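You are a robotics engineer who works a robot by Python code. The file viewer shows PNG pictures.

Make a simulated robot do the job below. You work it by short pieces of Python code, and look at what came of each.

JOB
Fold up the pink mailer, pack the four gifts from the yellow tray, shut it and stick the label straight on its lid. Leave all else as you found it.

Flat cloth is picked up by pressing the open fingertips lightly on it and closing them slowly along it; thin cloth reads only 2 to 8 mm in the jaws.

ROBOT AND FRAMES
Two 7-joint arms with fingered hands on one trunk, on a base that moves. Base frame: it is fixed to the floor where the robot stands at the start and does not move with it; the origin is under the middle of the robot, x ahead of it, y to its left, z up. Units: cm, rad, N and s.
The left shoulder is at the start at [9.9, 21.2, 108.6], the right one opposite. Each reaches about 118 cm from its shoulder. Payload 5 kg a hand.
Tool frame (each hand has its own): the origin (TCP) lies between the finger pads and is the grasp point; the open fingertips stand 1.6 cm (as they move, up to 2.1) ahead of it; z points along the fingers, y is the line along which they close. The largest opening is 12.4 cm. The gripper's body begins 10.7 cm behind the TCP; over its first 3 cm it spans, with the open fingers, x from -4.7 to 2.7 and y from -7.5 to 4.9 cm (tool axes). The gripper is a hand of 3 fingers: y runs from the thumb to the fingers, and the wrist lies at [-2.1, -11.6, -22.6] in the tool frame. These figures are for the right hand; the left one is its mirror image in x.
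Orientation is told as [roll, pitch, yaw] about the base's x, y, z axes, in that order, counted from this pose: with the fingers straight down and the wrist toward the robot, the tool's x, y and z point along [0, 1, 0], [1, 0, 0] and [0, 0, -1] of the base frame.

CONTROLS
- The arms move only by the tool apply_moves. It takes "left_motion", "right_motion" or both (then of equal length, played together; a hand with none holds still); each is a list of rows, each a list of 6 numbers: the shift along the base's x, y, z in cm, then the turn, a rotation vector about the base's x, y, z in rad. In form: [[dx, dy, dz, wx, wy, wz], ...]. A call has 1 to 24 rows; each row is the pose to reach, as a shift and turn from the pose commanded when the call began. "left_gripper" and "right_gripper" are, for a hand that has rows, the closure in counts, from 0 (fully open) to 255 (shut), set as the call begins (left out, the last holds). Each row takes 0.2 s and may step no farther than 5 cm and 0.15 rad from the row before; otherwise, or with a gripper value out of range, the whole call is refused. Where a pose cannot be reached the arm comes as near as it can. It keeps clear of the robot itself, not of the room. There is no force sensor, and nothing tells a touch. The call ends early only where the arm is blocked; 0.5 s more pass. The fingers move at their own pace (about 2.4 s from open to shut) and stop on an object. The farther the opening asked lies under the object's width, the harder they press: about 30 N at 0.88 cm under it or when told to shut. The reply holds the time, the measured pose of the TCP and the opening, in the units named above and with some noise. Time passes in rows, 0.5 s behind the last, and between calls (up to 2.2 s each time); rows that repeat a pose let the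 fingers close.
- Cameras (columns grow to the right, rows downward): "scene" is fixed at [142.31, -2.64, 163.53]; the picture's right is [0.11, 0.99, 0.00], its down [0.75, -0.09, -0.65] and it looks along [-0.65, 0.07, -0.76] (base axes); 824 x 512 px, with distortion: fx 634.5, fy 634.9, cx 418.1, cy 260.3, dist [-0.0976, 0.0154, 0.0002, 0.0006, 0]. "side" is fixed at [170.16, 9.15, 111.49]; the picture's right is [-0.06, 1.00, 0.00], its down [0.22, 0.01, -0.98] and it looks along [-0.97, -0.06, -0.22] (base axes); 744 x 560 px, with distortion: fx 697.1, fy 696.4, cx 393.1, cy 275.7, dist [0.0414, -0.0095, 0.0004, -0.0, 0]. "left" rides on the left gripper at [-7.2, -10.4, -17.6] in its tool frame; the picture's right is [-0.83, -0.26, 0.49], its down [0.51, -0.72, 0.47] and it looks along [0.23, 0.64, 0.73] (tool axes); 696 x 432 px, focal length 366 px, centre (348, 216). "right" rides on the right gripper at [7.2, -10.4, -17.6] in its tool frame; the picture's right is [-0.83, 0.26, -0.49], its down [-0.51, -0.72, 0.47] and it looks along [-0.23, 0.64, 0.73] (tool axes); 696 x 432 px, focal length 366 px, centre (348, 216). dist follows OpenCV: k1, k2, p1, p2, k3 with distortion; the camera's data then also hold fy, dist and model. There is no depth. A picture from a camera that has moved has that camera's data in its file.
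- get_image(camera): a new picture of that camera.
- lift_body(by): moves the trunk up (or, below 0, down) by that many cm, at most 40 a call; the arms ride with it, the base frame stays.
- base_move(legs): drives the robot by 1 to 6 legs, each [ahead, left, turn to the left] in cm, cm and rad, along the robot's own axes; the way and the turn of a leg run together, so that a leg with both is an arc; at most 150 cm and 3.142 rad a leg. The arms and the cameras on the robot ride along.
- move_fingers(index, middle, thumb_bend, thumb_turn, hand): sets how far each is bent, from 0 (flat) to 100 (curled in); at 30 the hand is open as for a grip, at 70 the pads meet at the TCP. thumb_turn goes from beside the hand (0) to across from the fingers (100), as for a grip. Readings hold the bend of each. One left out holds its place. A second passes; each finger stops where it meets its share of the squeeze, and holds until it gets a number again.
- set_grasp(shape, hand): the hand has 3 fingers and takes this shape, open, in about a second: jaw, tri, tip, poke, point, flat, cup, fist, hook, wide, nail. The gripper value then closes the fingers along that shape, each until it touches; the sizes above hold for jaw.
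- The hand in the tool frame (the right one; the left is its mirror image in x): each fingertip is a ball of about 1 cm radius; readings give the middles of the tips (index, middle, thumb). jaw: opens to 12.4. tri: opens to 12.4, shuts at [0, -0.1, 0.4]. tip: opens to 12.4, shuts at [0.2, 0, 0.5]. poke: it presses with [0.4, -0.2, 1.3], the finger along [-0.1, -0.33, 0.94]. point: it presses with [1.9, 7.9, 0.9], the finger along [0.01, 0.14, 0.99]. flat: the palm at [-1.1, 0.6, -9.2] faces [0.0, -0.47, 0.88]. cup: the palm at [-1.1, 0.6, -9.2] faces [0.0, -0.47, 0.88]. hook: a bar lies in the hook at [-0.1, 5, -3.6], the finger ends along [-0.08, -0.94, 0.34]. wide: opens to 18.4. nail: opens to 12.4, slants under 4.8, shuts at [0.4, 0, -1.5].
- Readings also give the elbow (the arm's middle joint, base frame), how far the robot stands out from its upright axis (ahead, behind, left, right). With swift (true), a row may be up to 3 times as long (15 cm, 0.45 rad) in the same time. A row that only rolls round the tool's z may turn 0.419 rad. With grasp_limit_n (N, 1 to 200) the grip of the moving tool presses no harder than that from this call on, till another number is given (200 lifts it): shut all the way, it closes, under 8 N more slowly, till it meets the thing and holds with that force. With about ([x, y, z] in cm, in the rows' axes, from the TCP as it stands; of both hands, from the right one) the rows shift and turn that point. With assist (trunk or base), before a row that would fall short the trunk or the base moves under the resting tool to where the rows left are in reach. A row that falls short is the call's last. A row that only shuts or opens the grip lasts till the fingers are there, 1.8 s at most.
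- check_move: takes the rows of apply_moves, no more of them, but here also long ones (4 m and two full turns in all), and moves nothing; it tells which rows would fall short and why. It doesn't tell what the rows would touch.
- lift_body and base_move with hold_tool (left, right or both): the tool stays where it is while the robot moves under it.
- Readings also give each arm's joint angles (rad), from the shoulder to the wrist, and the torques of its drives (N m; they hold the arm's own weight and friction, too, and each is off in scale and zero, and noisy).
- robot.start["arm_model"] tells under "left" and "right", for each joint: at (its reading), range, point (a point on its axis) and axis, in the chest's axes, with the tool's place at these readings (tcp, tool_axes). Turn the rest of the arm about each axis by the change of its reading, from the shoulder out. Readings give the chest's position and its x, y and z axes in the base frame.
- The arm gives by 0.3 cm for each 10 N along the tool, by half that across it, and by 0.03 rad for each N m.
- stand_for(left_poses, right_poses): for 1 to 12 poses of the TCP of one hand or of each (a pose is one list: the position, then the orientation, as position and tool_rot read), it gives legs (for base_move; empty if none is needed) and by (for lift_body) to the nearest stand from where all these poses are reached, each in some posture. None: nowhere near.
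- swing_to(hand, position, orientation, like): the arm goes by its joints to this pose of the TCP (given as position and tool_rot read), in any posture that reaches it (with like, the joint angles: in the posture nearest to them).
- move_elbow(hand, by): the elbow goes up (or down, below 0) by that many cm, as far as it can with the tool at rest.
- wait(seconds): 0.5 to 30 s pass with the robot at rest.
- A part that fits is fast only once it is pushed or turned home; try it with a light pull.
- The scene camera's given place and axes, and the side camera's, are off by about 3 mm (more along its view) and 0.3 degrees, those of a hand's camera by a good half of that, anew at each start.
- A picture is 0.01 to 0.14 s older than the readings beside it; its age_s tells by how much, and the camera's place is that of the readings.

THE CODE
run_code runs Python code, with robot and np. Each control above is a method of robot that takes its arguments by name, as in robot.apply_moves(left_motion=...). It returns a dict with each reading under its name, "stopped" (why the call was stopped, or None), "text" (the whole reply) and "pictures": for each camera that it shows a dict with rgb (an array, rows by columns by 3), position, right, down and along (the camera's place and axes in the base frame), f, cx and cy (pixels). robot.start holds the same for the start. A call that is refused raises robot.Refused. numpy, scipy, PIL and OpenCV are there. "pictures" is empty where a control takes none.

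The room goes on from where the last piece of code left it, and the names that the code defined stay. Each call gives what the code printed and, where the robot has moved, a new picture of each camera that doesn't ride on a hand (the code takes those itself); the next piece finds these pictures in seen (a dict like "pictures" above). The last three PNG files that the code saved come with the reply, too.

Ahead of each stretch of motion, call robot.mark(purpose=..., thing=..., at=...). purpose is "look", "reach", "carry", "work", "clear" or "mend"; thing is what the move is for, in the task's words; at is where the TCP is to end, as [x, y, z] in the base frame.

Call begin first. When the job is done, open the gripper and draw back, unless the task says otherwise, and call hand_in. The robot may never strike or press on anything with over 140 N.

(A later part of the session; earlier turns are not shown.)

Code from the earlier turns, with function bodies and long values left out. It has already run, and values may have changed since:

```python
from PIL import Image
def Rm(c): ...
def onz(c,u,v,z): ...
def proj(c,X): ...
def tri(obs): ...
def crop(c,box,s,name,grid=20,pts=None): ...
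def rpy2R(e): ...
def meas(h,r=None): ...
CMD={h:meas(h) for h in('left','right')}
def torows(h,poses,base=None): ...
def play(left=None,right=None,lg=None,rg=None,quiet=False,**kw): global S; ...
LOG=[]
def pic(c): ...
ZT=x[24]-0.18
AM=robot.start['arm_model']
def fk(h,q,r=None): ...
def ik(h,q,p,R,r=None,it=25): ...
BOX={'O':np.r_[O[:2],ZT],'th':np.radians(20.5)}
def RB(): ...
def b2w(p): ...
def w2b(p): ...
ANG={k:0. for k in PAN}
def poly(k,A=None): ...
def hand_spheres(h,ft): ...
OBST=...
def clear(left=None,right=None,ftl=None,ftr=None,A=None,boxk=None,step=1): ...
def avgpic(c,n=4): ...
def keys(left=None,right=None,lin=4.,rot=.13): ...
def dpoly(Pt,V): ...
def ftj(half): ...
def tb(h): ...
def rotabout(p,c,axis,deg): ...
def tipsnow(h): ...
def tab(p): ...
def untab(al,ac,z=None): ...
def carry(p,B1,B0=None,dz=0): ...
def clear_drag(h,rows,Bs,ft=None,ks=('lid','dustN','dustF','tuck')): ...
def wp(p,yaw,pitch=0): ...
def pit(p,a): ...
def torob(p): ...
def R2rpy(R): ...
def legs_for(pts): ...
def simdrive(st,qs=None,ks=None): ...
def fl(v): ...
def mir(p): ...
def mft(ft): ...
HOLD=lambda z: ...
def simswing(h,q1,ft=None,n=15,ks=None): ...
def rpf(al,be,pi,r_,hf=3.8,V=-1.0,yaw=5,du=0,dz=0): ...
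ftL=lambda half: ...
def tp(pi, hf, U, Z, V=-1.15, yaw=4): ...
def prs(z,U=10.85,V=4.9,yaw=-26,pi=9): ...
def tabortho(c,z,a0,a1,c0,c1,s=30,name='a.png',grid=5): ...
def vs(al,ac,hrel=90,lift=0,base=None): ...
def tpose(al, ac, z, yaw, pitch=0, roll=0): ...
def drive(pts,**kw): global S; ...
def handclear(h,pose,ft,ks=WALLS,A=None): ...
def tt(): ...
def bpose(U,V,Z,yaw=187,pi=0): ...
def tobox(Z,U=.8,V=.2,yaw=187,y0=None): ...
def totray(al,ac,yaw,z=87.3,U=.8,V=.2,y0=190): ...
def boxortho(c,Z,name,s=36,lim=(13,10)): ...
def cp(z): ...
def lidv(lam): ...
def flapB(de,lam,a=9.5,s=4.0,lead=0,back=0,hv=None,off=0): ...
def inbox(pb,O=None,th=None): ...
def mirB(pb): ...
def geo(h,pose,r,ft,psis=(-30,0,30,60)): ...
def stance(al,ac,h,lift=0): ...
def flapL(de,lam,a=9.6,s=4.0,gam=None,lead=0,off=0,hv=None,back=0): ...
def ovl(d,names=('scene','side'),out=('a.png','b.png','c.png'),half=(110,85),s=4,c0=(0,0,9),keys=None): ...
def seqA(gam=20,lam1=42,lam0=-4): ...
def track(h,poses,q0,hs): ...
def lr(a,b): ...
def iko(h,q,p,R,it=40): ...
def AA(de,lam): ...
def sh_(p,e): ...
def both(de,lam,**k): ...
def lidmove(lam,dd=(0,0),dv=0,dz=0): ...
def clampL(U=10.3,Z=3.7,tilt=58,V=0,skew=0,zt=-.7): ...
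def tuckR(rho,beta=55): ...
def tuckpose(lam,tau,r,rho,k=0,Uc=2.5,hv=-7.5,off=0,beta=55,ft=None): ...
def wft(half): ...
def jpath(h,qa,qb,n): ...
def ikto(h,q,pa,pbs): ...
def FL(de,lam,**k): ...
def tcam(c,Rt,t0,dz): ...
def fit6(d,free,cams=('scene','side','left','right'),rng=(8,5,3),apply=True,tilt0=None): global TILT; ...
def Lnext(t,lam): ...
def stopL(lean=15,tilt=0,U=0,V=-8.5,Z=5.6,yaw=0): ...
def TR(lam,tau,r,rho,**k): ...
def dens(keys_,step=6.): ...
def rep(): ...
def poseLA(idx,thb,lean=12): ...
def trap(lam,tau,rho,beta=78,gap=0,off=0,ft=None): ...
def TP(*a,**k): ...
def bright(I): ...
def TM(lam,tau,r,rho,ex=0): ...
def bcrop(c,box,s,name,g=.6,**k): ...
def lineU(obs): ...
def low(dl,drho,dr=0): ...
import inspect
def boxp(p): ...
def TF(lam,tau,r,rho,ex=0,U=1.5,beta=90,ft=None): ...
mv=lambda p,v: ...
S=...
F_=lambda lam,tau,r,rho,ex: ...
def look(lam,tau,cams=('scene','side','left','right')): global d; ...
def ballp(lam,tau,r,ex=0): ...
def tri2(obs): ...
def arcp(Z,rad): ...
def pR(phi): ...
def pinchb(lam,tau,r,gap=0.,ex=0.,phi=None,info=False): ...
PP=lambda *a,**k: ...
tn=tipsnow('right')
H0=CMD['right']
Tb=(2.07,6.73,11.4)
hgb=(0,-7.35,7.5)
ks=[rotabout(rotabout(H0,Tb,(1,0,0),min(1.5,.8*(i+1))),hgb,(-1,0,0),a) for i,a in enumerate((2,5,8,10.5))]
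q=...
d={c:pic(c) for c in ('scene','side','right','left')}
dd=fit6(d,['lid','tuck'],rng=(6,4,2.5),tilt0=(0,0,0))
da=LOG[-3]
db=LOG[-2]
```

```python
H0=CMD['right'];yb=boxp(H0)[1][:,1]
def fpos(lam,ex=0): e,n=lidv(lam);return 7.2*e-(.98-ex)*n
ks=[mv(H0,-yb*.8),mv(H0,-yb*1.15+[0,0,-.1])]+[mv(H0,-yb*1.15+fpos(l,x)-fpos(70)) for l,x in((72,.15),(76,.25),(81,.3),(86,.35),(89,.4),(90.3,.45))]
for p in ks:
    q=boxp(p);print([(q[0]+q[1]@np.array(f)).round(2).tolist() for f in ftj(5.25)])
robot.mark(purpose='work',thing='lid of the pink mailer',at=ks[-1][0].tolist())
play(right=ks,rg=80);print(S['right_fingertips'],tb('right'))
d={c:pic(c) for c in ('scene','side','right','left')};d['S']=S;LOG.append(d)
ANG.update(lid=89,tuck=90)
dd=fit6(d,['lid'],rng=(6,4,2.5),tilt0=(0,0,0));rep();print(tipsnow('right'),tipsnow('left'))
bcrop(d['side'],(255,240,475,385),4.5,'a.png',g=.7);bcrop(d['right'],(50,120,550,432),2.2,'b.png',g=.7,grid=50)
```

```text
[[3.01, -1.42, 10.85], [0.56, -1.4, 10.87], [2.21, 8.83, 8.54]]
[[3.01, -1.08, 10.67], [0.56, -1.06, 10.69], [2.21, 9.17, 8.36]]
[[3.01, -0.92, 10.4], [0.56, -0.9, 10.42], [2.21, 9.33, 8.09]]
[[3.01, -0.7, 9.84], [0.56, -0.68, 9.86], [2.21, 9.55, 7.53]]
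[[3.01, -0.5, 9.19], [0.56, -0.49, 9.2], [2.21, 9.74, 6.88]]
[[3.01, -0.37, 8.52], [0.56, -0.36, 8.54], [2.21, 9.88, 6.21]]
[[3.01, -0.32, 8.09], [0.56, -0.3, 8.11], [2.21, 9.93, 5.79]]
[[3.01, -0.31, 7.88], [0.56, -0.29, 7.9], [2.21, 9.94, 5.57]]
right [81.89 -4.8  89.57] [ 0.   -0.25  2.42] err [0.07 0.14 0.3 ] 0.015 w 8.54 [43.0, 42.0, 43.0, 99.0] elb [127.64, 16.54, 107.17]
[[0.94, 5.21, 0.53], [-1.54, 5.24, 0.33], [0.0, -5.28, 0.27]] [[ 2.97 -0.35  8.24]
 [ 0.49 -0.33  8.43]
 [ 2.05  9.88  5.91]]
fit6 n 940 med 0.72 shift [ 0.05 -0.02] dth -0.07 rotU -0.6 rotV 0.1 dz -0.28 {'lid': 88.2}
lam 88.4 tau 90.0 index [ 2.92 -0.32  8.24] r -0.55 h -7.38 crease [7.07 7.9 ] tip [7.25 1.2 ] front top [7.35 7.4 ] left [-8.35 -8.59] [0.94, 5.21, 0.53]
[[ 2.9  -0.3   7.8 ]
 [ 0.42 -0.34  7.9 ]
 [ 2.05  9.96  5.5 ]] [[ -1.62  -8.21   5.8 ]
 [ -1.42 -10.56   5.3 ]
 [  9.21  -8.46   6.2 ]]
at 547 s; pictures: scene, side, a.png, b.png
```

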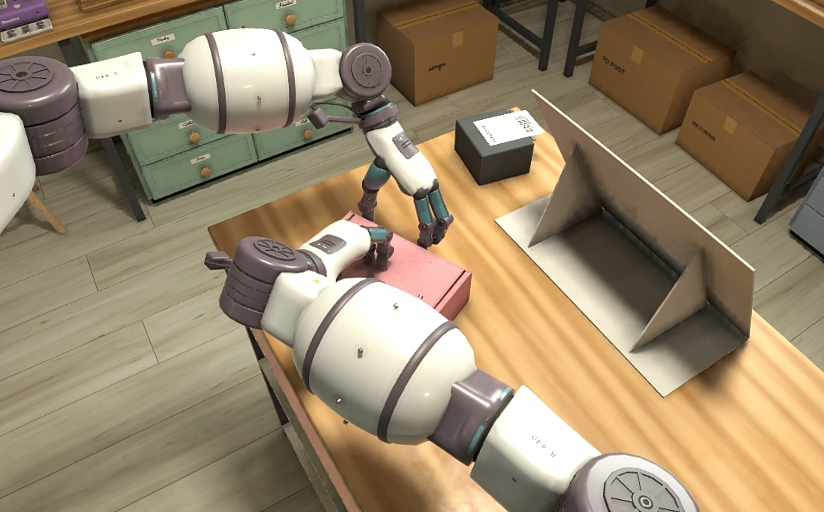

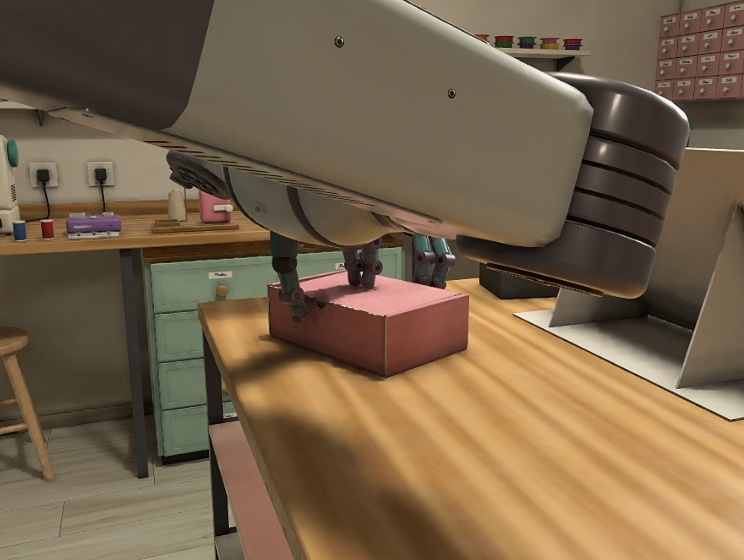

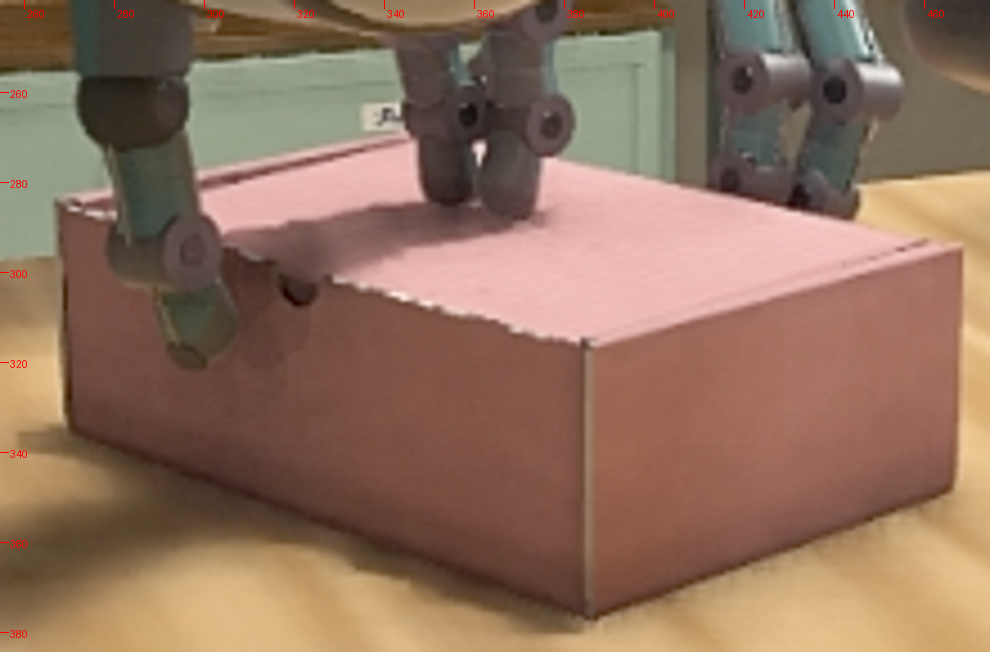

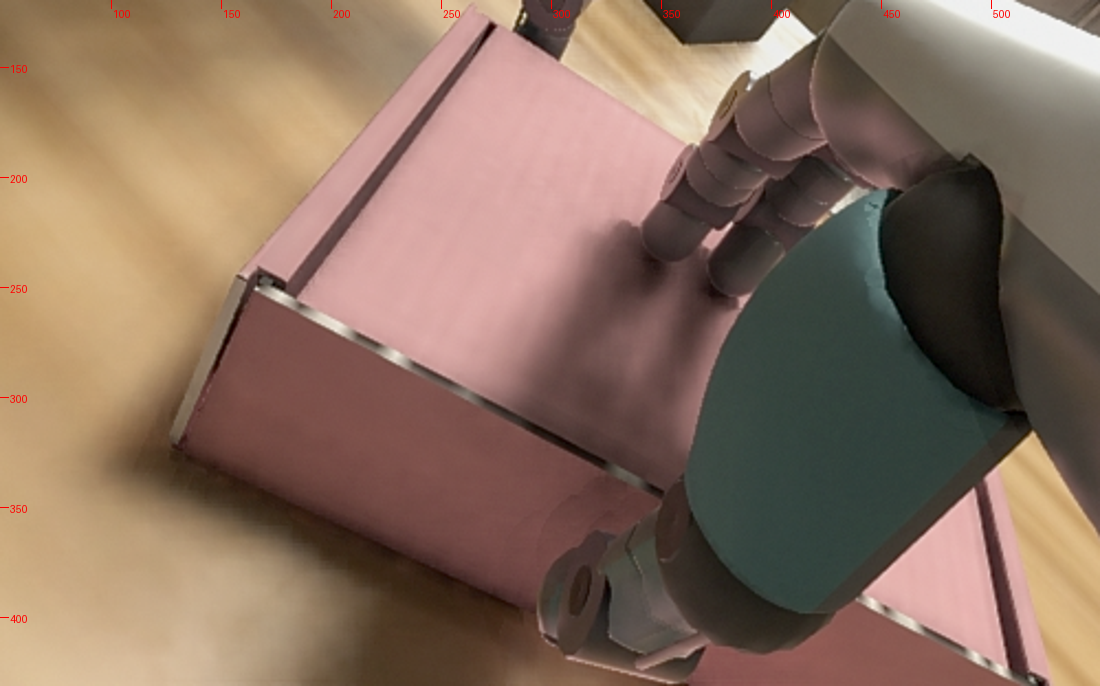

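```python
Image.fromarray(LOG[2]['left']['rgb']).resize((1392,864),Image.BICUBIC).save('a.png')
for i,L_ in enumerate(LOG):
    t=L_['S'].get('time',0)
    vis=[]
    for c in ('left','right'):
        if c in L_:
            X=np.array([47,27,89.5]);Y=(X-L_[c]['position'])@Rm(L_[c]).T
            if Y[2]>5:
                u,v=proj(L_[c],X[None])[0]
                if 20<u<676 and 20<v<412: vis.append((c,int(u),int(v),int(np.linalg.norm(Y))))
    if vis and min(v[3] for v in vis)<62: print(i,t,vis)
```

```text
14 79.0 [('left', 48, 410, 53)]
16 91.6 [('left', 118, 317, 50)]
41 175.1 [('right', 72, 72, 52)]
46 185.2 [('right', 170, 77, 56)]
47 187.5 [('right', 170, 77, 56)]
48 188.8 [('right', 170, 77, 56)]
49 190.7 [('right', 160, 22, 52)]
50 192.0 [('right', 164, 23, 52)]
67 227.2 [('left', 232, 294, 52)]
68 231.0 [('left', 232, 294, 52)]
69 236.8 [('left', 319, 187, 48)]
83 302.9 [('left', 339, 33, 69), ('right', 615, 110, 61)]
84 304.2 [('left', 339, 33, 69), ('right', 643, 94, 60)]
85 304.9 [('left', 340, 35, 69), ('right', 645, 92, 60)]
86 309.0 [('left', 340, 35, 69), ('right', 618, 372, 58)]
94 335.1 [('right', 559, 79, 56)]
98 356.0 [('right', 549, 81, 57)]
101 371.4 [('right', 549, 85, 56)]
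104 388.5 [('right', 551, 83, 56)]
109 406.8 [('left', 463, 40, 56), ('right', 298, 91, 54)]
110 409.3 [('right', 321, 54, 49)]
114 417.9 [('right', 55, 230, 58)]
115 419.8 [('right', 56, 227, 58)]
124 461.0 [('left', 348, 61, 61)]
142 543.1 [('right', 403, 64, 60)]
at 547 s; pictures: a.png
```

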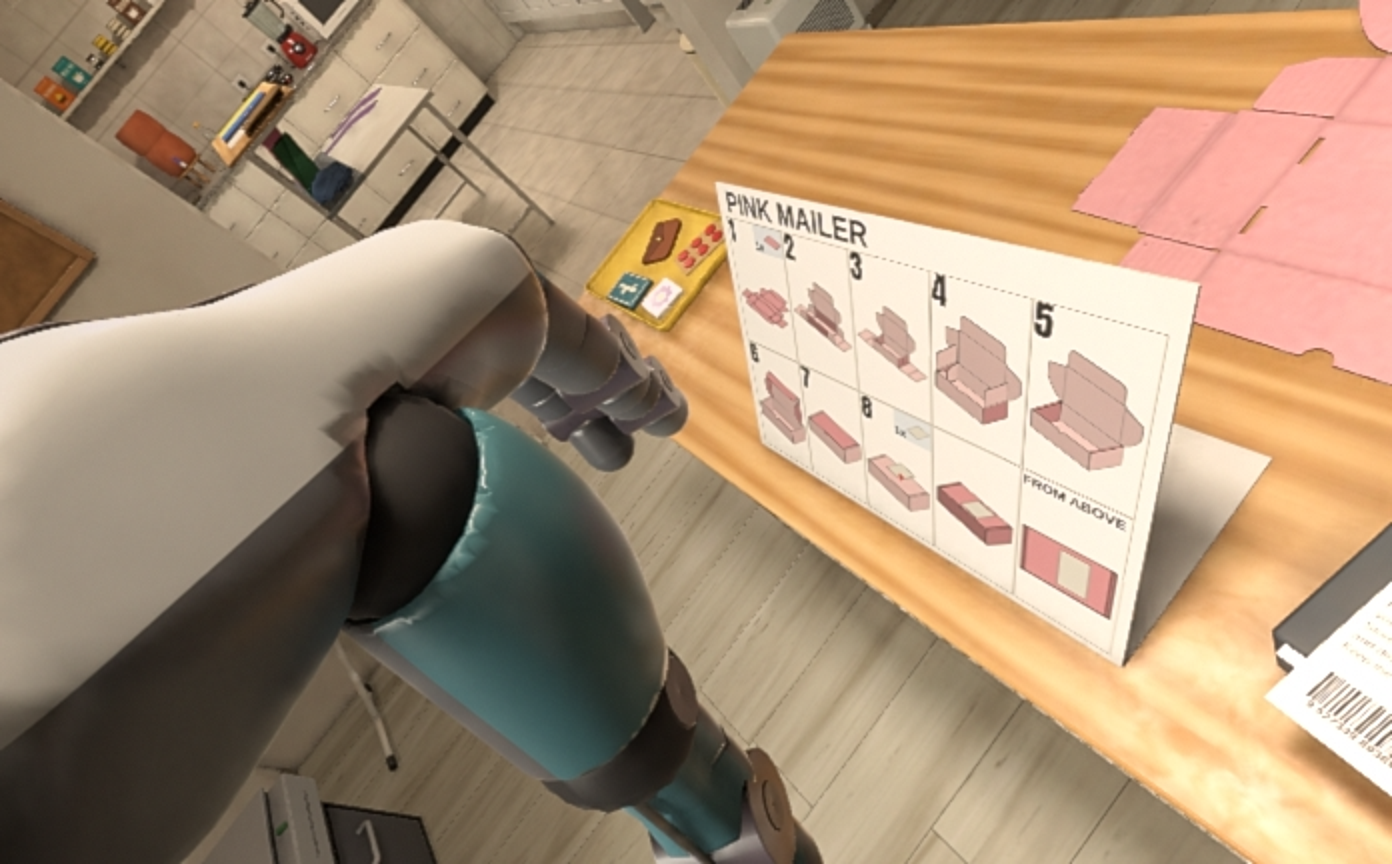

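```python
import cv2
im=LOG[2]['left']['rgb']
src=np.float32([[716,183],[1200,285],[1123,665],[763,443]])/2-.25
Hm=cv2.getPerspectiveTransform(src,np.float32([[0,0],[1266,0],[1266,870],[0,870]]))
w=cv2.warpPerspective(im,Hm,(1266,870),flags=cv2.INTER_CUBIC);Image.fromarray(w[440:,480:]).resize((1572,860),Image.BICUBIC).save('a.png')
def tile(items,name,half=(75,60),s=4):
    ims=[]
    for i,c in items:
        cam=LOG[i][c];u,v=proj(cam,np.array([[47,27,88.]]))[0];x0=int(np.clip(u-half[0],0,cam['rgb'].shape[1]-2*half[0]));y0=int(np.clip(v-half[1],0,cam['rgb'].shape[0]-2*half[1]))
        crop(cam,np.array([x0,y0,x0+2*half[0],y0+2*half[1]]),s,'t.png');ims.append(np.array(Image.open('t.png').convert('RGB')))
    Image.fromarray(np.vstack([np.hstack(ims[:2]),np.hstack(ims[2:4])])).save(name)
tile([(16,'left'),(69,'left'),(110,'right'),(67,'left')],'b.png')
tile([(2,'left'),(1,'left'),(138,'side'),(138,'scene')],'c.png')
```

```text
at 547 s; pictures: b.png, t.png, c.png
```

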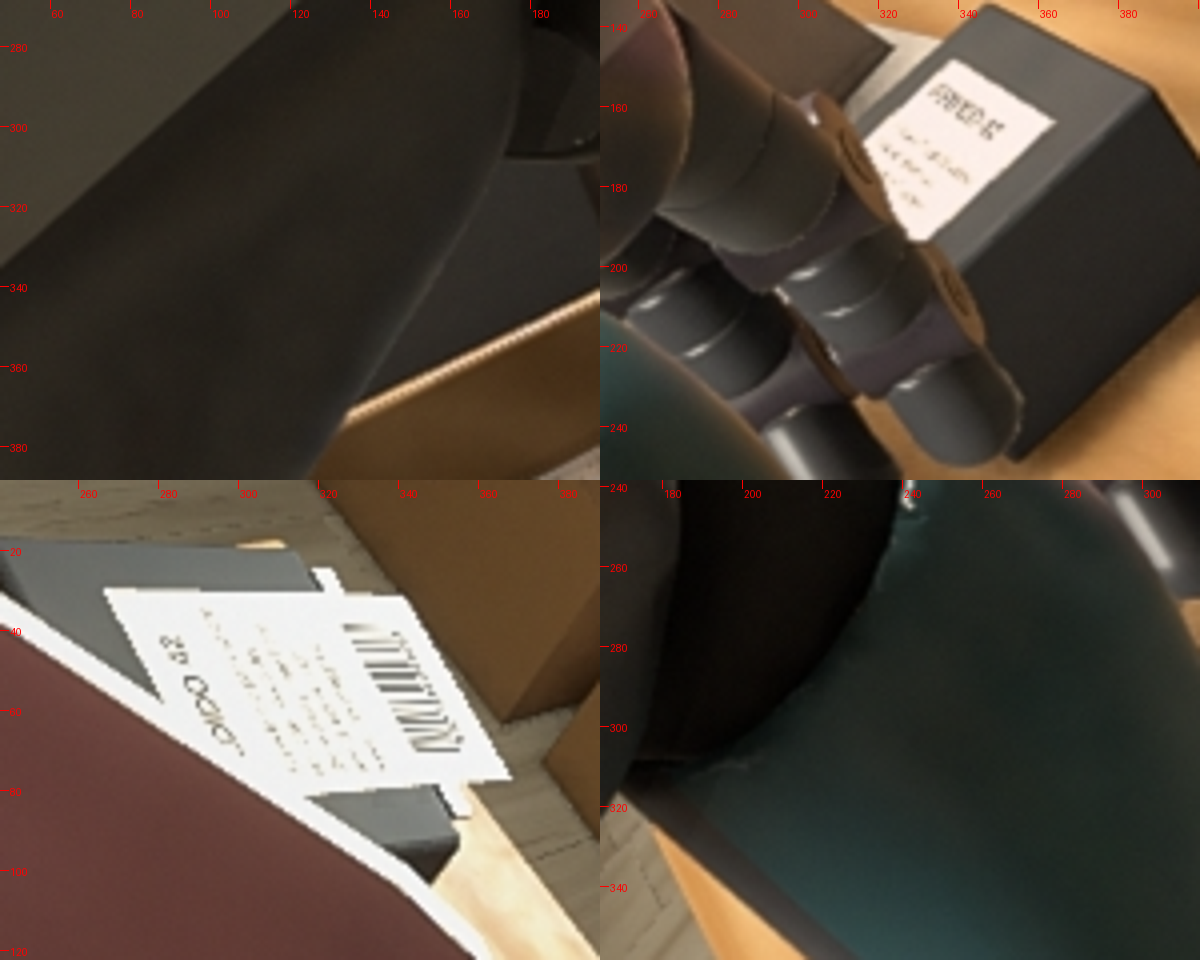

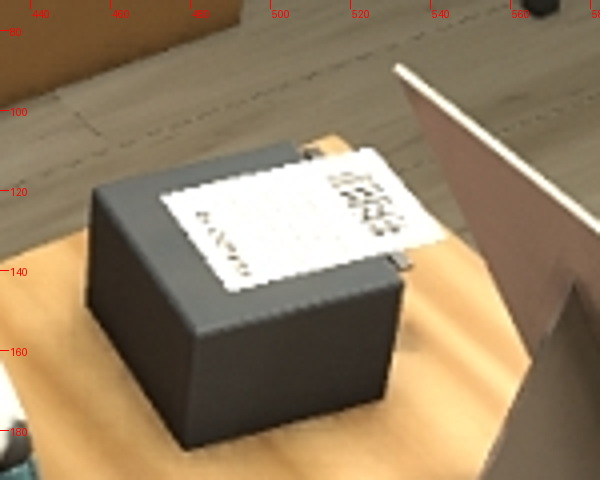

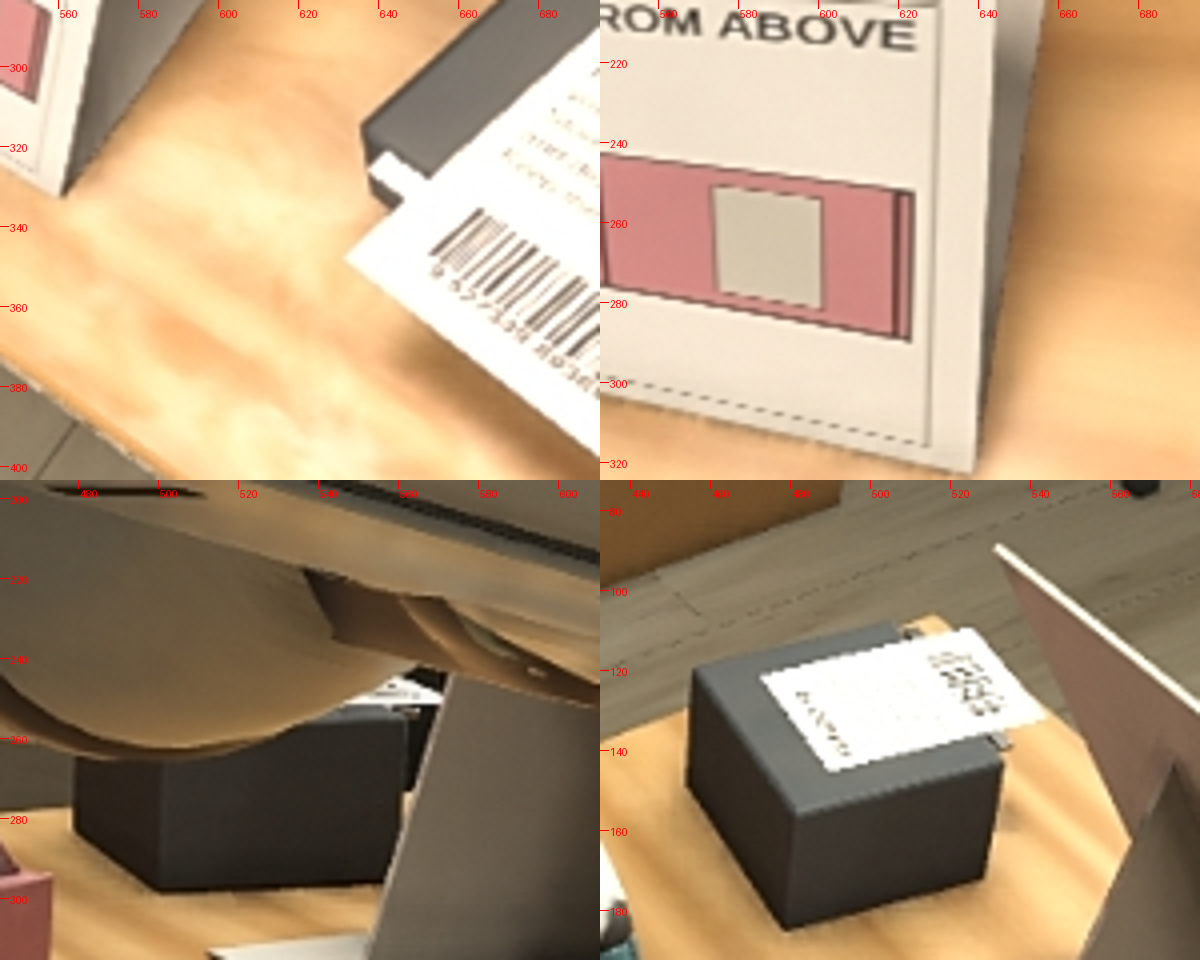

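View /workspace/a.png

```text
The path /workspace/a.png does not exist. Please provide a valid path.
```

```python
import os;print(os.getcwd())
Image.fromarray(w[440:,480:]).resize((1572,860),Image.BICUBIC).save('a.png')
crop(LOG[1]['left'],np.array([300,120,660,330]),4,'b.png',grid=50)
```

```text
/workdir/runs/start0
at 547 s; pictures: a.png, b.png
```

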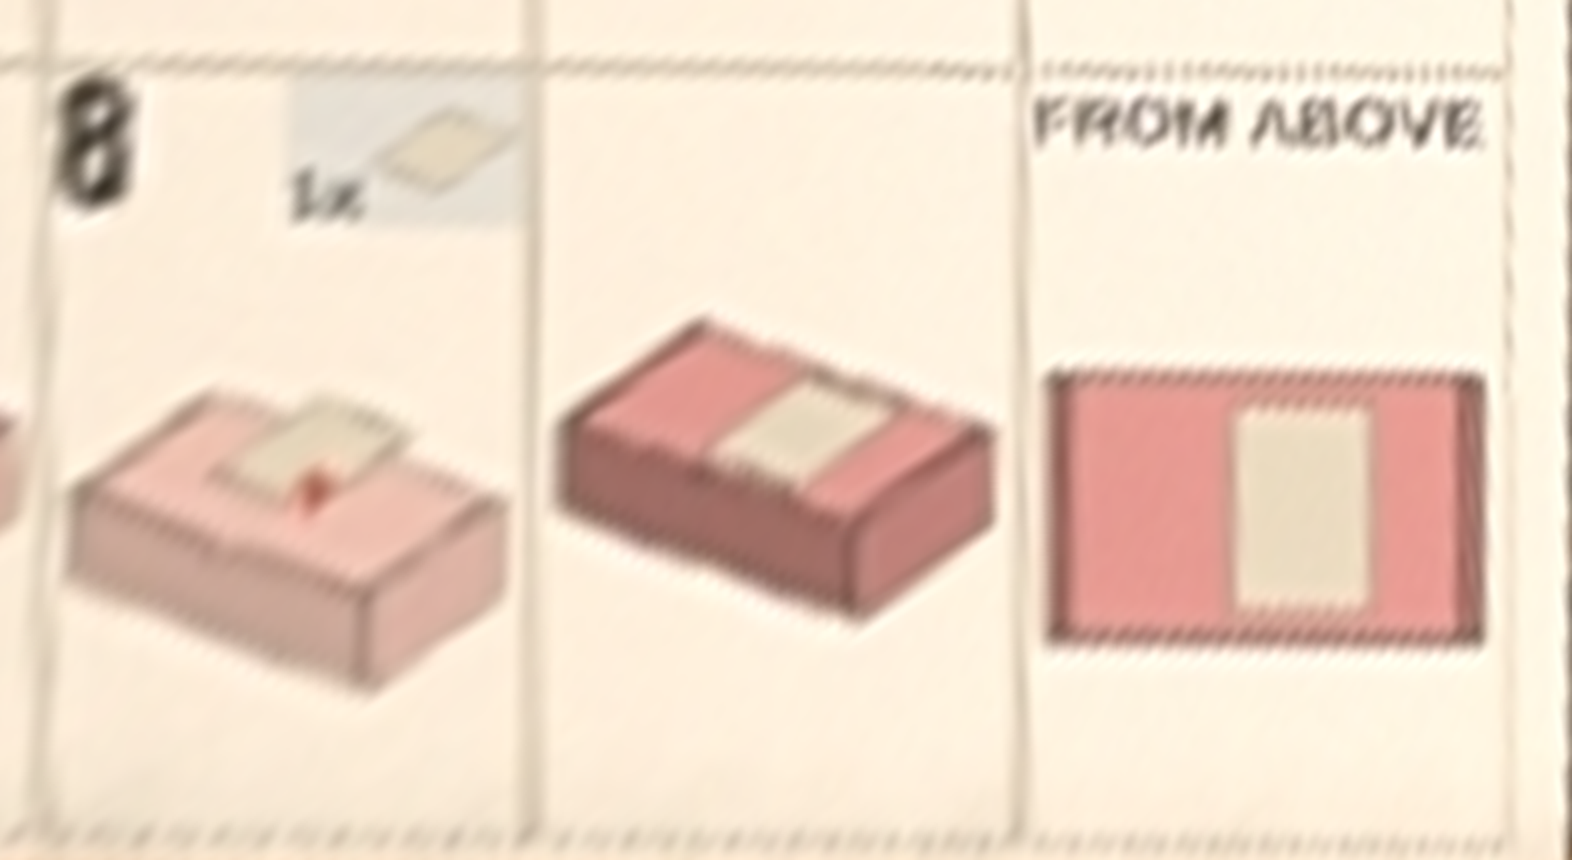

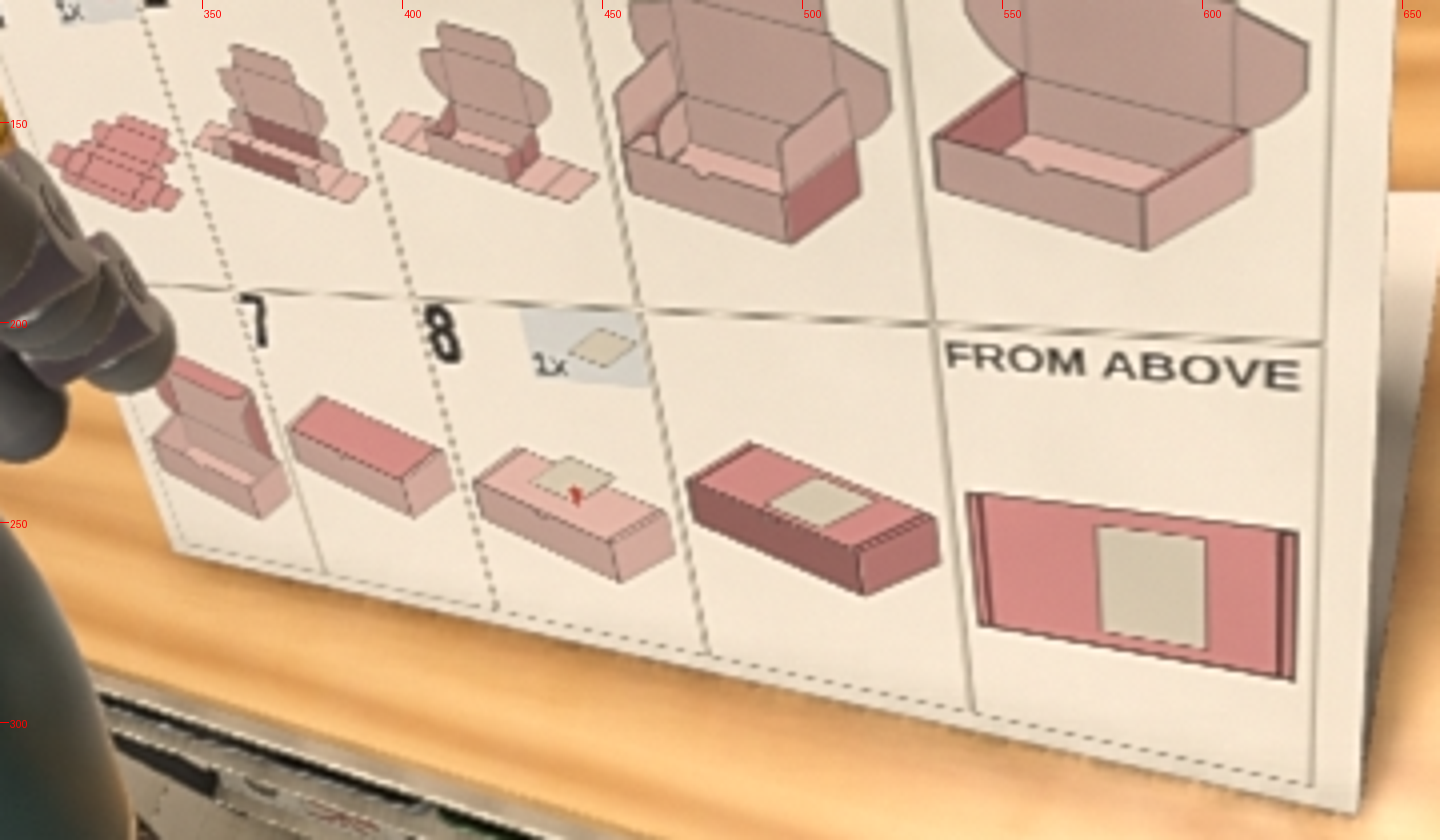

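```python
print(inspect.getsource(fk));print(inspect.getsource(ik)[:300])
sc=LOG[138]['scene'];r110=LOG[110]['right'];l2=LOG[2]['left'];sd=LOG[138]['side'];l69=LOG[69]['left']
for nm,o in dict(A=[(sc,472.3,121),(r110,266.3,29.3),(l69,364.3,163.5)],D=[(sc,525.2,109.3),(r110,341,31.3)],C=[(sc,543.5,132),(r110,368.3,76.8),(l2,631.2,347.8)],B=[(sc,490.5,145),(l69,338.5,148)],
   top_nr=[(sc,481,156.3),(l69,347,134.5),(sd,499.5,260)],top_nl=[(sc,455.3,119.3),(l69,387.5,155)],top_fr=[(sc,532.5,143),(r110,355,91),(l2,635.5,315)],bar_r=[(sc,535,139),(r110,357.5,86.5),(l2,637.5,326.5)]).items():
    X,e=tri(o);print(nm,X.round(2),tab(X).round(1),e)
print(OBST['disp'])
crop(sd,np.array([470,230,570,310]),9,'a.png',grid=10)
```

```text
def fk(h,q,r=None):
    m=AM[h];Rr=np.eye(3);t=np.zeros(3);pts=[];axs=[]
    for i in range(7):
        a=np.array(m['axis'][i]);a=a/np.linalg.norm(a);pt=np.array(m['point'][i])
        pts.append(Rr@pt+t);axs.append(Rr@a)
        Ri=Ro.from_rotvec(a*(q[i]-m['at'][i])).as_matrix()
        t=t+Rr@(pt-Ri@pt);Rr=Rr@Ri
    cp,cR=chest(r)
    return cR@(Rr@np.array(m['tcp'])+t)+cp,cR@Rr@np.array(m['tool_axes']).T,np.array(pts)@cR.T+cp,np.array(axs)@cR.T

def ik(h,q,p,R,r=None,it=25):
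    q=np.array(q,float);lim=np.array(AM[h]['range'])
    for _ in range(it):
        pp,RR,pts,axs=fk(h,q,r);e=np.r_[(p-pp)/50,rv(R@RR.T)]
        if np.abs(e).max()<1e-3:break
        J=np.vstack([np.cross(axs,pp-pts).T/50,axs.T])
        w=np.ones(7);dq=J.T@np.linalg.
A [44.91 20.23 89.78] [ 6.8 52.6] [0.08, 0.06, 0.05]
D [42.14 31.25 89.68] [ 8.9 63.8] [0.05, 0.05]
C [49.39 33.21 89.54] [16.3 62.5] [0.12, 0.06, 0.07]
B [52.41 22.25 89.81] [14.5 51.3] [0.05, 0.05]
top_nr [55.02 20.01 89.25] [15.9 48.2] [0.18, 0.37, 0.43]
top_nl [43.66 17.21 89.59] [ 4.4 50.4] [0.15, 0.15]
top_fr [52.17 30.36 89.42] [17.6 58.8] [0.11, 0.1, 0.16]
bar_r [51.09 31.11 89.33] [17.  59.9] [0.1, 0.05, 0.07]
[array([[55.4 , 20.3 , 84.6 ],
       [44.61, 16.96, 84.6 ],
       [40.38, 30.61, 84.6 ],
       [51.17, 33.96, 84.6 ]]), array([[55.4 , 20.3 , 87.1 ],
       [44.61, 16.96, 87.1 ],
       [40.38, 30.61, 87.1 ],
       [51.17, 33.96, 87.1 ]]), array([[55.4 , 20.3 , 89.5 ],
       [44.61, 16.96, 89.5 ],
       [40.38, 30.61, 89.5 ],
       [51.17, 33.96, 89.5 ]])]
at 547 s; pictures: a.png
```

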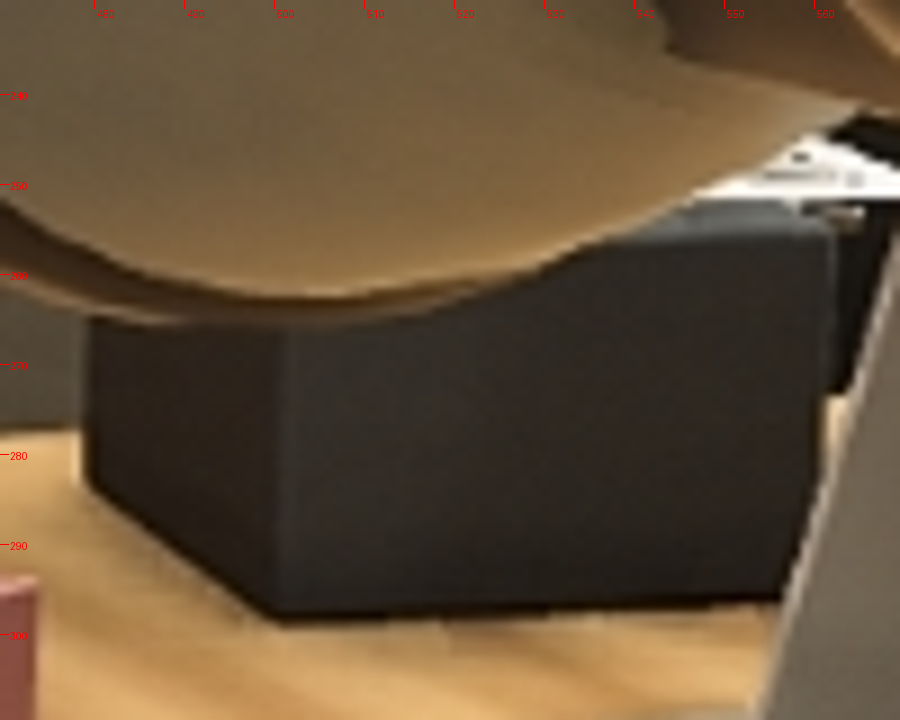

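```python
LE=np.array([45.77,32.23,89.62]);LA=np.radians(105.)
def labR(az,pitch=0):
    """tool pointing along world azimuth az, y down, pitched down by pitch"""
    a,p_=np.radians(az),np.radians(pitch);f=np.array([np.cos(a),np.sin(a),0]);z=f*np.cos(p_)-np.array([0,0,np.sin(p_)]);y=-f*np.sin(p_)-np.array([0,0,np.cos(p_)]);return np.c_[np.cross(y,z),y,z]
Rg=labR(285);pinchL=(LE+Rg@np.array([-.3,0,1.25-.45]),Rg)
preL=(pinchL[0]-Rg[:,2]*7+[0,0,1.0],Rg)
azV=np.degrees(BOX['th'])+90
def placeL(al,dz=0):
    R=labR(azV,al);far=b2w(np.array([-1.9,5.55,7.6+dz]));return (far-R@np.array([.3,0,11.4-.8]),R)
upL=(pinchL[0]+[-.5,2,7],labR(285,10));midL=((upL[0]+placeL(24,4)[0])/2+[-3,0,2],labR(300,18))
pathL=[preL,pinchL,upL,midL,placeL(24,4),placeL(24)]
lim=np.array(AM['left']['range']);hsL=hand_spheres('left',(np.array(ftj(1.1))*[-1,1,1]).tolist())
def bodyr(h,p,q,hs,r):
    b=hs.copy();b[:,:3]=b[:,:3]@p[1].T+p[0];pts=fk(h,q,r)[2]
    return np.vstack([b,[(*(pts[3]*(1-t)+pts[5]*t),8.5 if .3<t<.75 else 6.5,6) for t in np.linspace(0,.9,9)],[(*(pts[1]*(1-t)+pts[3]*t),6.5,7) for t in np.linspace(0,1,8)]])
def sols(h,p,r,n=25):
    lim=np.array(AM[h]['range']);rng=np.random.default_rng(1);o=[]
    for i in range(n):
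        q,e=ik(h,rng.uniform(lim[:,0],lim[:,1])*.85,*p,r=r,it=50)
        if e<2e-3:o.append(q)
    return o
import time;t0=time.time()
for al,ac,hd in [(-43,35,-10),(-43,45,-10),(-43,45,10),(-43,55,-20),(-43,28,10),(-52,40,0)]:
    r=vs(al,ac,hd);res=[]
    for q in sols('left',pinchL,r):
        mm=9;qs=[];ok=True
        for p in pathL:
            q,e=ik('left',q,*p,r=r,it=40);ok&=e<3e-3;mm=min(mm,np.minimum(q-lim[:,0],lim[:,1]-q).min());qs.append(q)
        if ok: res.append((mm,qs))
    res.sort(key=lambda z:-z[0]);print(al,ac,hd,len(res))
    seen_=[]
    for mm,qs in res:
        if any(np.abs(qs[1]-s_).max()<1.2 for s_ in seen_): continue
        seen_.append(qs[1]);el=fk('left',qs[1],r)[2][3];print('  ',round(mm,2),qs[1].round(2),qs[-1].round(2),'elbow',tab(el).round(),el[2].round())
print(time.time()-t0,S['left_joint angles'])
```

```text
-43 35 -10 6
   0.31 [ 0.7   1.61 -0.71  1.9  -0.63  1.01 -1.8 ] [ 1.31  0.62 -0.8   1.98 -2.08  1.5   0.03] elbow [-21. 101.] 123.0
   0.12 [-0.48  1.52  0.52  1.9  -0.72  1.06 -1.73] [-0.75  2.44  0.96  1.98 -1.66  0.63  0.32] elbow [-22. 101.] 119.0
-43 45 -10 7
   0.29 [ 1.32  1.49 -1.28  2.02 -0.8   0.89 -1.55] [ 1.72  0.59 -1.32  1.87 -1.97  1.21  0.28] elbow [-18. 110.] 118.0
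   0.02 [-0.43  1.77  0.33  2.02 -0.52  0.76 -1.79] [-1.1   2.54  1.42  1.87 -1.83  0.94  0.38] elbow [-13. 109.] 126.0
-43 45 10 8
   0.48 [ 1.49  1.01 -1.31  1.87 -1.01  1.1  -1.36] [ 1.9   0.17 -1.56  1.64 -1.82  1.07  0.17] elbow [-22. 109.] 108.0
   0.14 [ 1.78  1.02 -1.68  1.87  2.3  -0.96  1.67] [ 2.61 -0.17 -2.43  1.64  2.56 -0.25  2.82] elbow [-19. 110.] 114.0
-43 55 -20 10
   0.23 [ 1.33  1.58 -1.37  2.16 -0.81  0.66 -1.47] [ 1.68  0.6  -1.27  1.84 -2.04  1.25  0.39] elbow [-10. 116.] 121.0
   0.03 [-0.6   1.55  0.58  2.16 -0.84  0.67 -1.44] [-1.05  2.53  1.35  1.84 -1.86  0.91  0.55] elbow [-10. 117.] 120.0
   0.0 [-0.21  2.15 -0.21  2.16 -2.68 -0.53  0.54] [-0.92  2.57  1.18  1.84 -1.81  0.8   0.59] elbow [  3. 104.] 140.0
-43 28 10 7
   0.52 [ 1.73  1.17 -1.59  1.66 -0.76  1.25 -1.72] [ 2.08  0.48 -1.78  1.8  -1.61  0.87  0.02] elbow [-26.  96.] 115.0
   0.14 [ 0.99  0.95 -0.51  1.66  1.96 -1.62  1.67] [ 2.57  0.2  -2.43  1.8   2.24 -0.31  2.84] elbow [-29.  90.] 98.0
   0.12 [ 1.83  1.17 -1.71  1.66  2.43 -1.22  1.39] [ 2.56  0.21 -2.41  1.8   2.19 -0.33  2.88] elbow [-26.  96.] 117.0
-52 40 0 6
   0.63 [ 1.4   1.13 -1.15  1.67 -0.92  1.2  -1.5 ] [ 1.82  0.4  -1.42  1.56 -1.79  1.12 -0.01] elbow [-25. 103.] 109.0
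   0.09 [ 0.96  0.9  -0.45  1.67  1.9  -1.51  1.81] [ 1.36  0.15 -0.71  1.56  0.87 -1.61  2.88] elbow [-28.  98.] 96.0
   0.07 [ 1.93  1.15 -1.84  1.67  2.5  -1.04  1.46] [ 2.54  0.11 -2.5   1.56  2.55 -0.35  2.69] elbow [-22. 103.] 118.0
14.511257648468018 [1.974, 0.745, -1.681, 1.189, 2.204, -1.229, -1.044]
at 547 s; pictures: none, as the robot has not moved
```

```python
for nm,u,v in [('box1',419,104),('box1r',492,82),('leg',548,70),('leg2',567,77),('topost',679,132),('returns',750,197),('leg3',755,222),('drawers',158,202),('drawers_r',350,130),('benchleg',140,220)]:
    X=onz(sc,u,v,0.);print(nm,X.round(),tab(X).round())
ST=(-48,38,0);rF=vs(*ST)
qg=iko if False else None
q=np.array([1.5,1.1,-1.25,1.7,-.95,1.15,-1.5]);QS=[]
for p in [(preL[0]+[-3,3,9],Rg)]+pathL:
    q,e=ik('left',q,*p,r=rF,it=60);b=bodyr('left',p,q,hsL,rF);QS.append(q)
    cl={k:round(float((np.min([dpoly(b[:,:3],V) for V in Vs],0)-b[:,3]).min()),1) for k,Vs in OBST.items() if k!='tray'}
    el=fk('left',q,rF)[2][3];print(q.round(2),round(e,4),'elbow',tab(el).round(),el[2].round(),cl)
# lifted pose and swing
Lup=(CMD['left'][0]+RB()@np.array([4,-1,15]),CMD['left'][1]);q0,e=ik('left',np.array(S['left_joint angles']),*Lup);print(q0.round(2))
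for t in np.linspace(0,1,9):
    q=q0+(QS[0]-q0)*t;p_,R_,J,_=fk('left',q);b=bodyr('left',(p_,R_),q,hsL,S)
    cl={k:round(float((np.min([dpoly(b[:,:3],V) for V in Vs],0)-b[:,3]).min()),1) for k,Vs in OBST.items() if k!='tray'}
    print(tab(p_).round(),p_[2].round(),'z',R_[:,2].round(1),'elbow',tab(J[3]).round(),J[3][2].round(),cl,'lid',round(float((dpoly(b[:,:3],b2w(poly('lid')))-b[:,3]).min()),1))
```

```text
box1 [-89.  27.   0.] [-112.  114.]
box1r [-102.   62.    0.] [-109.  152.]
leg [-109.   90.    0.] [-104.  181.]
leg2 [-103.   98.    0.] [-95. 185.]
topost [-57. 134.   0.] [-38. 199.]
returns [-16. 147.   0.] [  5. 193.]
leg3 [ -3. 142.   0.] [ 15. 183.]
drawers [-39. -79.   0.] [-111.   -2.]
drawers_r [-74.  -4.   0.] [-111.   80.]
benchleg [-30. -84.   0.] [-105.  -11.]
[ 1.52  1.37 -1.17  1.68 -0.76  1.39 -1.59] 0.0 elbow [-29. 105.] 117.0 {'board': 18.1, 'table': 13.6, 'disp': 12.0}
[ 1.44  1.27 -1.22  1.64 -0.81  1.27 -1.65] 0.0001 elbow [-26. 104.] 113.0 {'board': 11.5, 'table': 3.8, 'disp': 4.6}
[ 1.43  1.24 -1.25  1.76 -0.86  1.15 -1.55] 0.0 elbow [-24. 103.] 112.0 {'board': 9.7, 'table': 1.9, 'disp': -0.9}
[ 1.59  1.29 -1.23  1.84 -1.    1.26 -1.35] 0.0004 elbow [-25. 104.] 116.0 {'board': 11.5, 'table': 9.6, 'disp': 4.2}
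[ 1.76  1.   -1.3   2.   -1.4   1.11 -0.57] 0.0001 elbow [-13.  98.] 115.0 {'board': 4.2, 'table': 13.0, 'disp': 5.6}
[ 1.88  0.48 -1.43  1.71 -1.76  1.14  0.08] 0.0 elbow [ 3. 78.] 115.0 {'board': 4.1, 'table': 12.3, 'disp': 17.4}
[ 1.84  0.48 -1.45  1.7  -1.8   1.1   0.07] 0.0 elbow [ 3. 78.] 113.0 {'board': 2.3, 'table': 8.3, 'disp': 15.2}
[ 2.14  0.78 -1.65  1.15  2.24 -1.42 -1.  ]
[18. 26.] 103.0 z [ 0.1 -0.2 -1. ] elbow [  7. -17.] 125.0 {'board': 17.8, 'table': 19.4, 'disp': 23.5} lid 12.6
[ 8. 32.] 98.0 z [-0.3  0.  -1. ] elbow [  5. -20.] 122.0 {'board': 17.6, 'table': 14.2, 'disp': 16.2} lid 13.6
[-1. 36.] 99.0 z [-0.7  0.2 -0.7] elbow [  4. -24.] 120.0 {'board': 21.1, 'table': 14.9, 'disp': 14.9} lid 19.7
[-6. 39.] 105.0 z [-0.9  0.3 -0.3] elbow [  2. -27.] 118.0 {'board': 24.2, 'table': 21.0, 'disp': 19.3} lid 22.5
[-5. 38.] 112.0 z [-0.8  0.5  0.2] elbow [  1. -31.] 117.0 {'board': 25.6, 'table': 23.0, 'disp': 23.6} lid 23.7
[ 1. 34.] 117.0 z [-0.5  0.7  0.5] elbow [  1. -35.] 116.0 {'board': 24.4, 'table': 23.6, 'disp': 27.2} lid 22.0
[10. 27.] 115.0 z [0.  0.8 0.6] elbow [  0. -38.] 116.0 {'board': 25.3, 'table': 22.8, 'disp': 30.3} lid 17.3
[17. 16.] 109.0 z [0.5 0.8 0.4] elbow [ -0. -42.] 116.0 {'board': 31.7, 'table': 17.6, 'disp': 34.5} lid 12.7
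[18.  3.] 100.0 z [ 0.8  0.5 -0. ] elbow [ -0. -46.] 117.0 {'board': 43.6, 'table': 11.9, 'disp': 43.7} lid 9.7
at 547 s; pictures: none, as the robot has not moved
```

```python
def nullvar(h,q,p,r,steps=(-.35,0,.35)):
    out=[]
    for s in steps:
        qq=q.copy()
        for _ in range(5):
            pp,RR,pts,axs=fk(h,qq,r);J=np.vstack([np.cross(axs,pp-pts).T/50,axs.T]);n=np.linalg.svd(J)[2][-1]
            n*=np.sign((fk(h,qq+n*1e-3,r)[2][3]-pts[3])[2]);qq,e=ik(h,qq+n*s/5,*p,r=r)
        out.append(qq)
    return out
midL=((upL[0]+placeL(24,4)[0])/2+np.r_[untab(-6,0)-untab(0,0),3],labR(303,20));pathL=[preL,pinchL,upL,midL,placeL(24,4),placeL(24)]
for st in [(-48,38,0),(-48,28,0),(-50,22,10),(-55,28,10),(-46,18,10),(-46,18,25),(-55,32,0)]:
    r=vs(*st);q=np.array([1.6,1.2,-1.35,1.6,-.8,1.25,-1.6]);mm=9;cb=[];q6=[]
    for p in pathL:
        q,e=ik('left',q,*p,r=r,it=60);mm=min(mm,np.minimum(q-lim[:,0],lim[:,1]-q).min() if e<3e-3 else -1);q6.append(round(q[5],2))
        cb.append(min(round(float((dpoly((b:=bodyr('left',p,qq,hsL,r))[:,:3],OBST['board'][0])-b[:,3]).min()),1) for qq in nullvar('left',q,p,r)))
    print(st,round(mm,2),cb,q6,q.round(2))
print([[(*tab(x).round(1),x[2]) for x in V] for V in OBST['board'][:1]])
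```

```text
(-48, 38, 0) 0.4 [11.5, 9.7, 11.5, 7.9, 3.4, 1.9] [np.float64(1.25), np.float64(1.12), np.float64(1.23), np.float64(1.06), np.float64(1.08), np.float64(1.04)] [ 1.9   0.48 -1.54  1.7  -1.76  1.04  0.08]
(-48, 28, 0) 0.44 [11.5, 9.7, 11.5, 7.9, 4.3, 3.1] [np.float64(1.41), np.float64(1.27), np.float64(1.36), np.float64(1.12), np.float64(1.11), np.float64(1.06)] [ 1.85  0.67 -1.47  1.78 -1.72  1.06 -0.05]
(-50, 22, 10) 0.41 [11.5, 9.7, 11.5, 7.9, 6.3, 4.9] [np.float64(1.6), np.float64(1.46), np.float64(1.51), np.float64(1.17), np.float64(1.06), np.float64(1.02)] [ 1.93  0.51 -1.57  1.62 -1.57  1.02 -0.24]
(-55, 28, 10) 0.45 [11.5, 9.7, 11.5, 7.9, 6.8, 5.0] [np.float64(1.55), np.float64(1.42), np.float64(1.47), np.float64(1.14), np.float64(1.04), np.float64(0.99)] [ 1.97  0.34 -1.61  1.42 -1.52  0.99 -0.28]
(-46, 18, 10) 0.38 [11.5, 9.7, 11.5, 7.9, 6.0, 4.8] [np.float64(1.63), np.float64(1.49), np.float64(1.54), np.float64(1.19), np.float64(1.09), np.float64(1.04)] [ 1.89  0.63 -1.53  1.75 -1.61  1.04 -0.23]
(-46, 18, 25) 0.28 [11.5, 9.7, 11.5, 7.9, 7.2, 5.2] [np.float64(1.72), np.float64(1.59), np.float64(1.61), np.float64(1.21), np.float64(1.05), np.float64(1.01)] [ 1.96  0.28 -1.62  1.57 -1.5   1.01 -0.34]
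(-55, 32, 0) 0.58 [11.5, 9.7, 11.5, 7.9, 5.6, 4.2] [np.float64(1.42), np.float64(1.29), np.float64(1.37), np.float64(1.11), np.float64(1.06), np.float64(1.01)] [ 1.93  0.52 -1.55  1.53 -1.61  1.01 -0.15]
[[(np.float64(24.8), np.float64(49.4), np.float64(108.45511798154696)), (np.float64(67.0), np.float64(49.3), np.float64(108.46879699780905)), (np.float64(66.8), np.float64(64.6), np.float64(82.09943285098032)), (np.float64(24.8), np.float64(64.4), np.float64(82.09943285098032))]]
at 547 s; pictures: none, as the robot has not moved
```

```python
ST=(-52,26,8);rF=vs(*ST)
def rob(ah,lf,z,r=None):
    x,y,h=(r or S)['robot x, y, heading'];return np.array([x+ah*np.cos(h)-lf*np.sin(h),y+ah*np.sin(h)+lf*np.cos(h),z])
hd=S['robot x, y, heading'][2]
Rc=(rob(57,-8,104),rpy2R([0,-.05,hd+.5]))
c0=CMD['right'];L0=CMD['left']
rk=[mv(c0,(0,.1,1.2)),mv(c0,(-.5,.8,5)),mv(c0,(-3,2.5,9.5)),Rc]
Lup=(L0[0]+RB()@np.array([5,-1,16]),L0[1]);lk=[mv(L0,(0,-.5,.3)),mv(L0,(0,-1.2,3.5)),mv(L0,(1,-1.5,7.5)),Lup]
pl=keys(left=lk,right=rk,lin=4.5,rot=.13);print(len(pl['left']))
r=robot.check_move(left_motion=torows('left',pl['left']),right_motion=torows('right',pl['right']));print(r['text'][:120])
clear(left=pl['left'],right=pl['right'],boxk=['lid','back','front'])
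if r['text'].startswith('every row'):
    robot.mark(purpose='clear',thing='pink mailer',at=Rc[0].tolist())
    play(**pl)
    d={c:avgpic(c,4) for c in ('scene','side','right','left')};d['S']=S;LOG.append(d)
    ANG.update(lid=89,tuck=90)
    bcrop(d['side'],(255,240,475,385),4.5,'a.png',g=.8);bcrop(d['scene'],(275,195,490,375),4.5,'b.png',g=1.2);Image.fromarray(d['left']['rgb']).resize((1218,756),Image.BICUBIC).save('c.png')
```

```text
11
every row is in reach
left fingertips at the last pose, as now bent (base frame): [[70.3, 3.4, 103.9], [68.5, 4.8, 103.4
left q [ 2.15  0.79 -1.64  1.14  2.24 -1.44 -1.  ] elbow [ 74.13 -43.85 125.45]
right q [ 1.86  0.96 -1.25  2.4   1.05 -1.34  0.94] elbow [160.33  26.29 117.43]
{'l:table': (4.5, 'middle', 0), 'l:lid': (1.2, 'index', 0), 'l:back': (1.0, 'index', 0), 'r:table': (5.9, 'thumb', 0), 'r:lid': (0.4, 'index', 0), 'r:back': (6.2, 'middle', 0), 'r:front': (1.7, 'thumb', 0), 'L-R': (7.0, 'index', 'middle', 0)}
left [ 66.4   -0.34 104.6 ] [-0.21  0.05  0.91] err [ 0.62 -0.29  0.24] 0.007 w 8.66 [42.0, 42.0, 42.0, 99.0] elb [73.92, -44.35, 125.73]
right [110.18   6.97 104.01] [ 0.01 -0.05  2.81] err [0.35 0.08 0.01] 0.007 w 8.51 [43.0, 42.0, 43.0, 99.0] elb [160.87, 26.19, 117.34]
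at 550 s; pictures: scene, side, a.png, b.png, c.png
```

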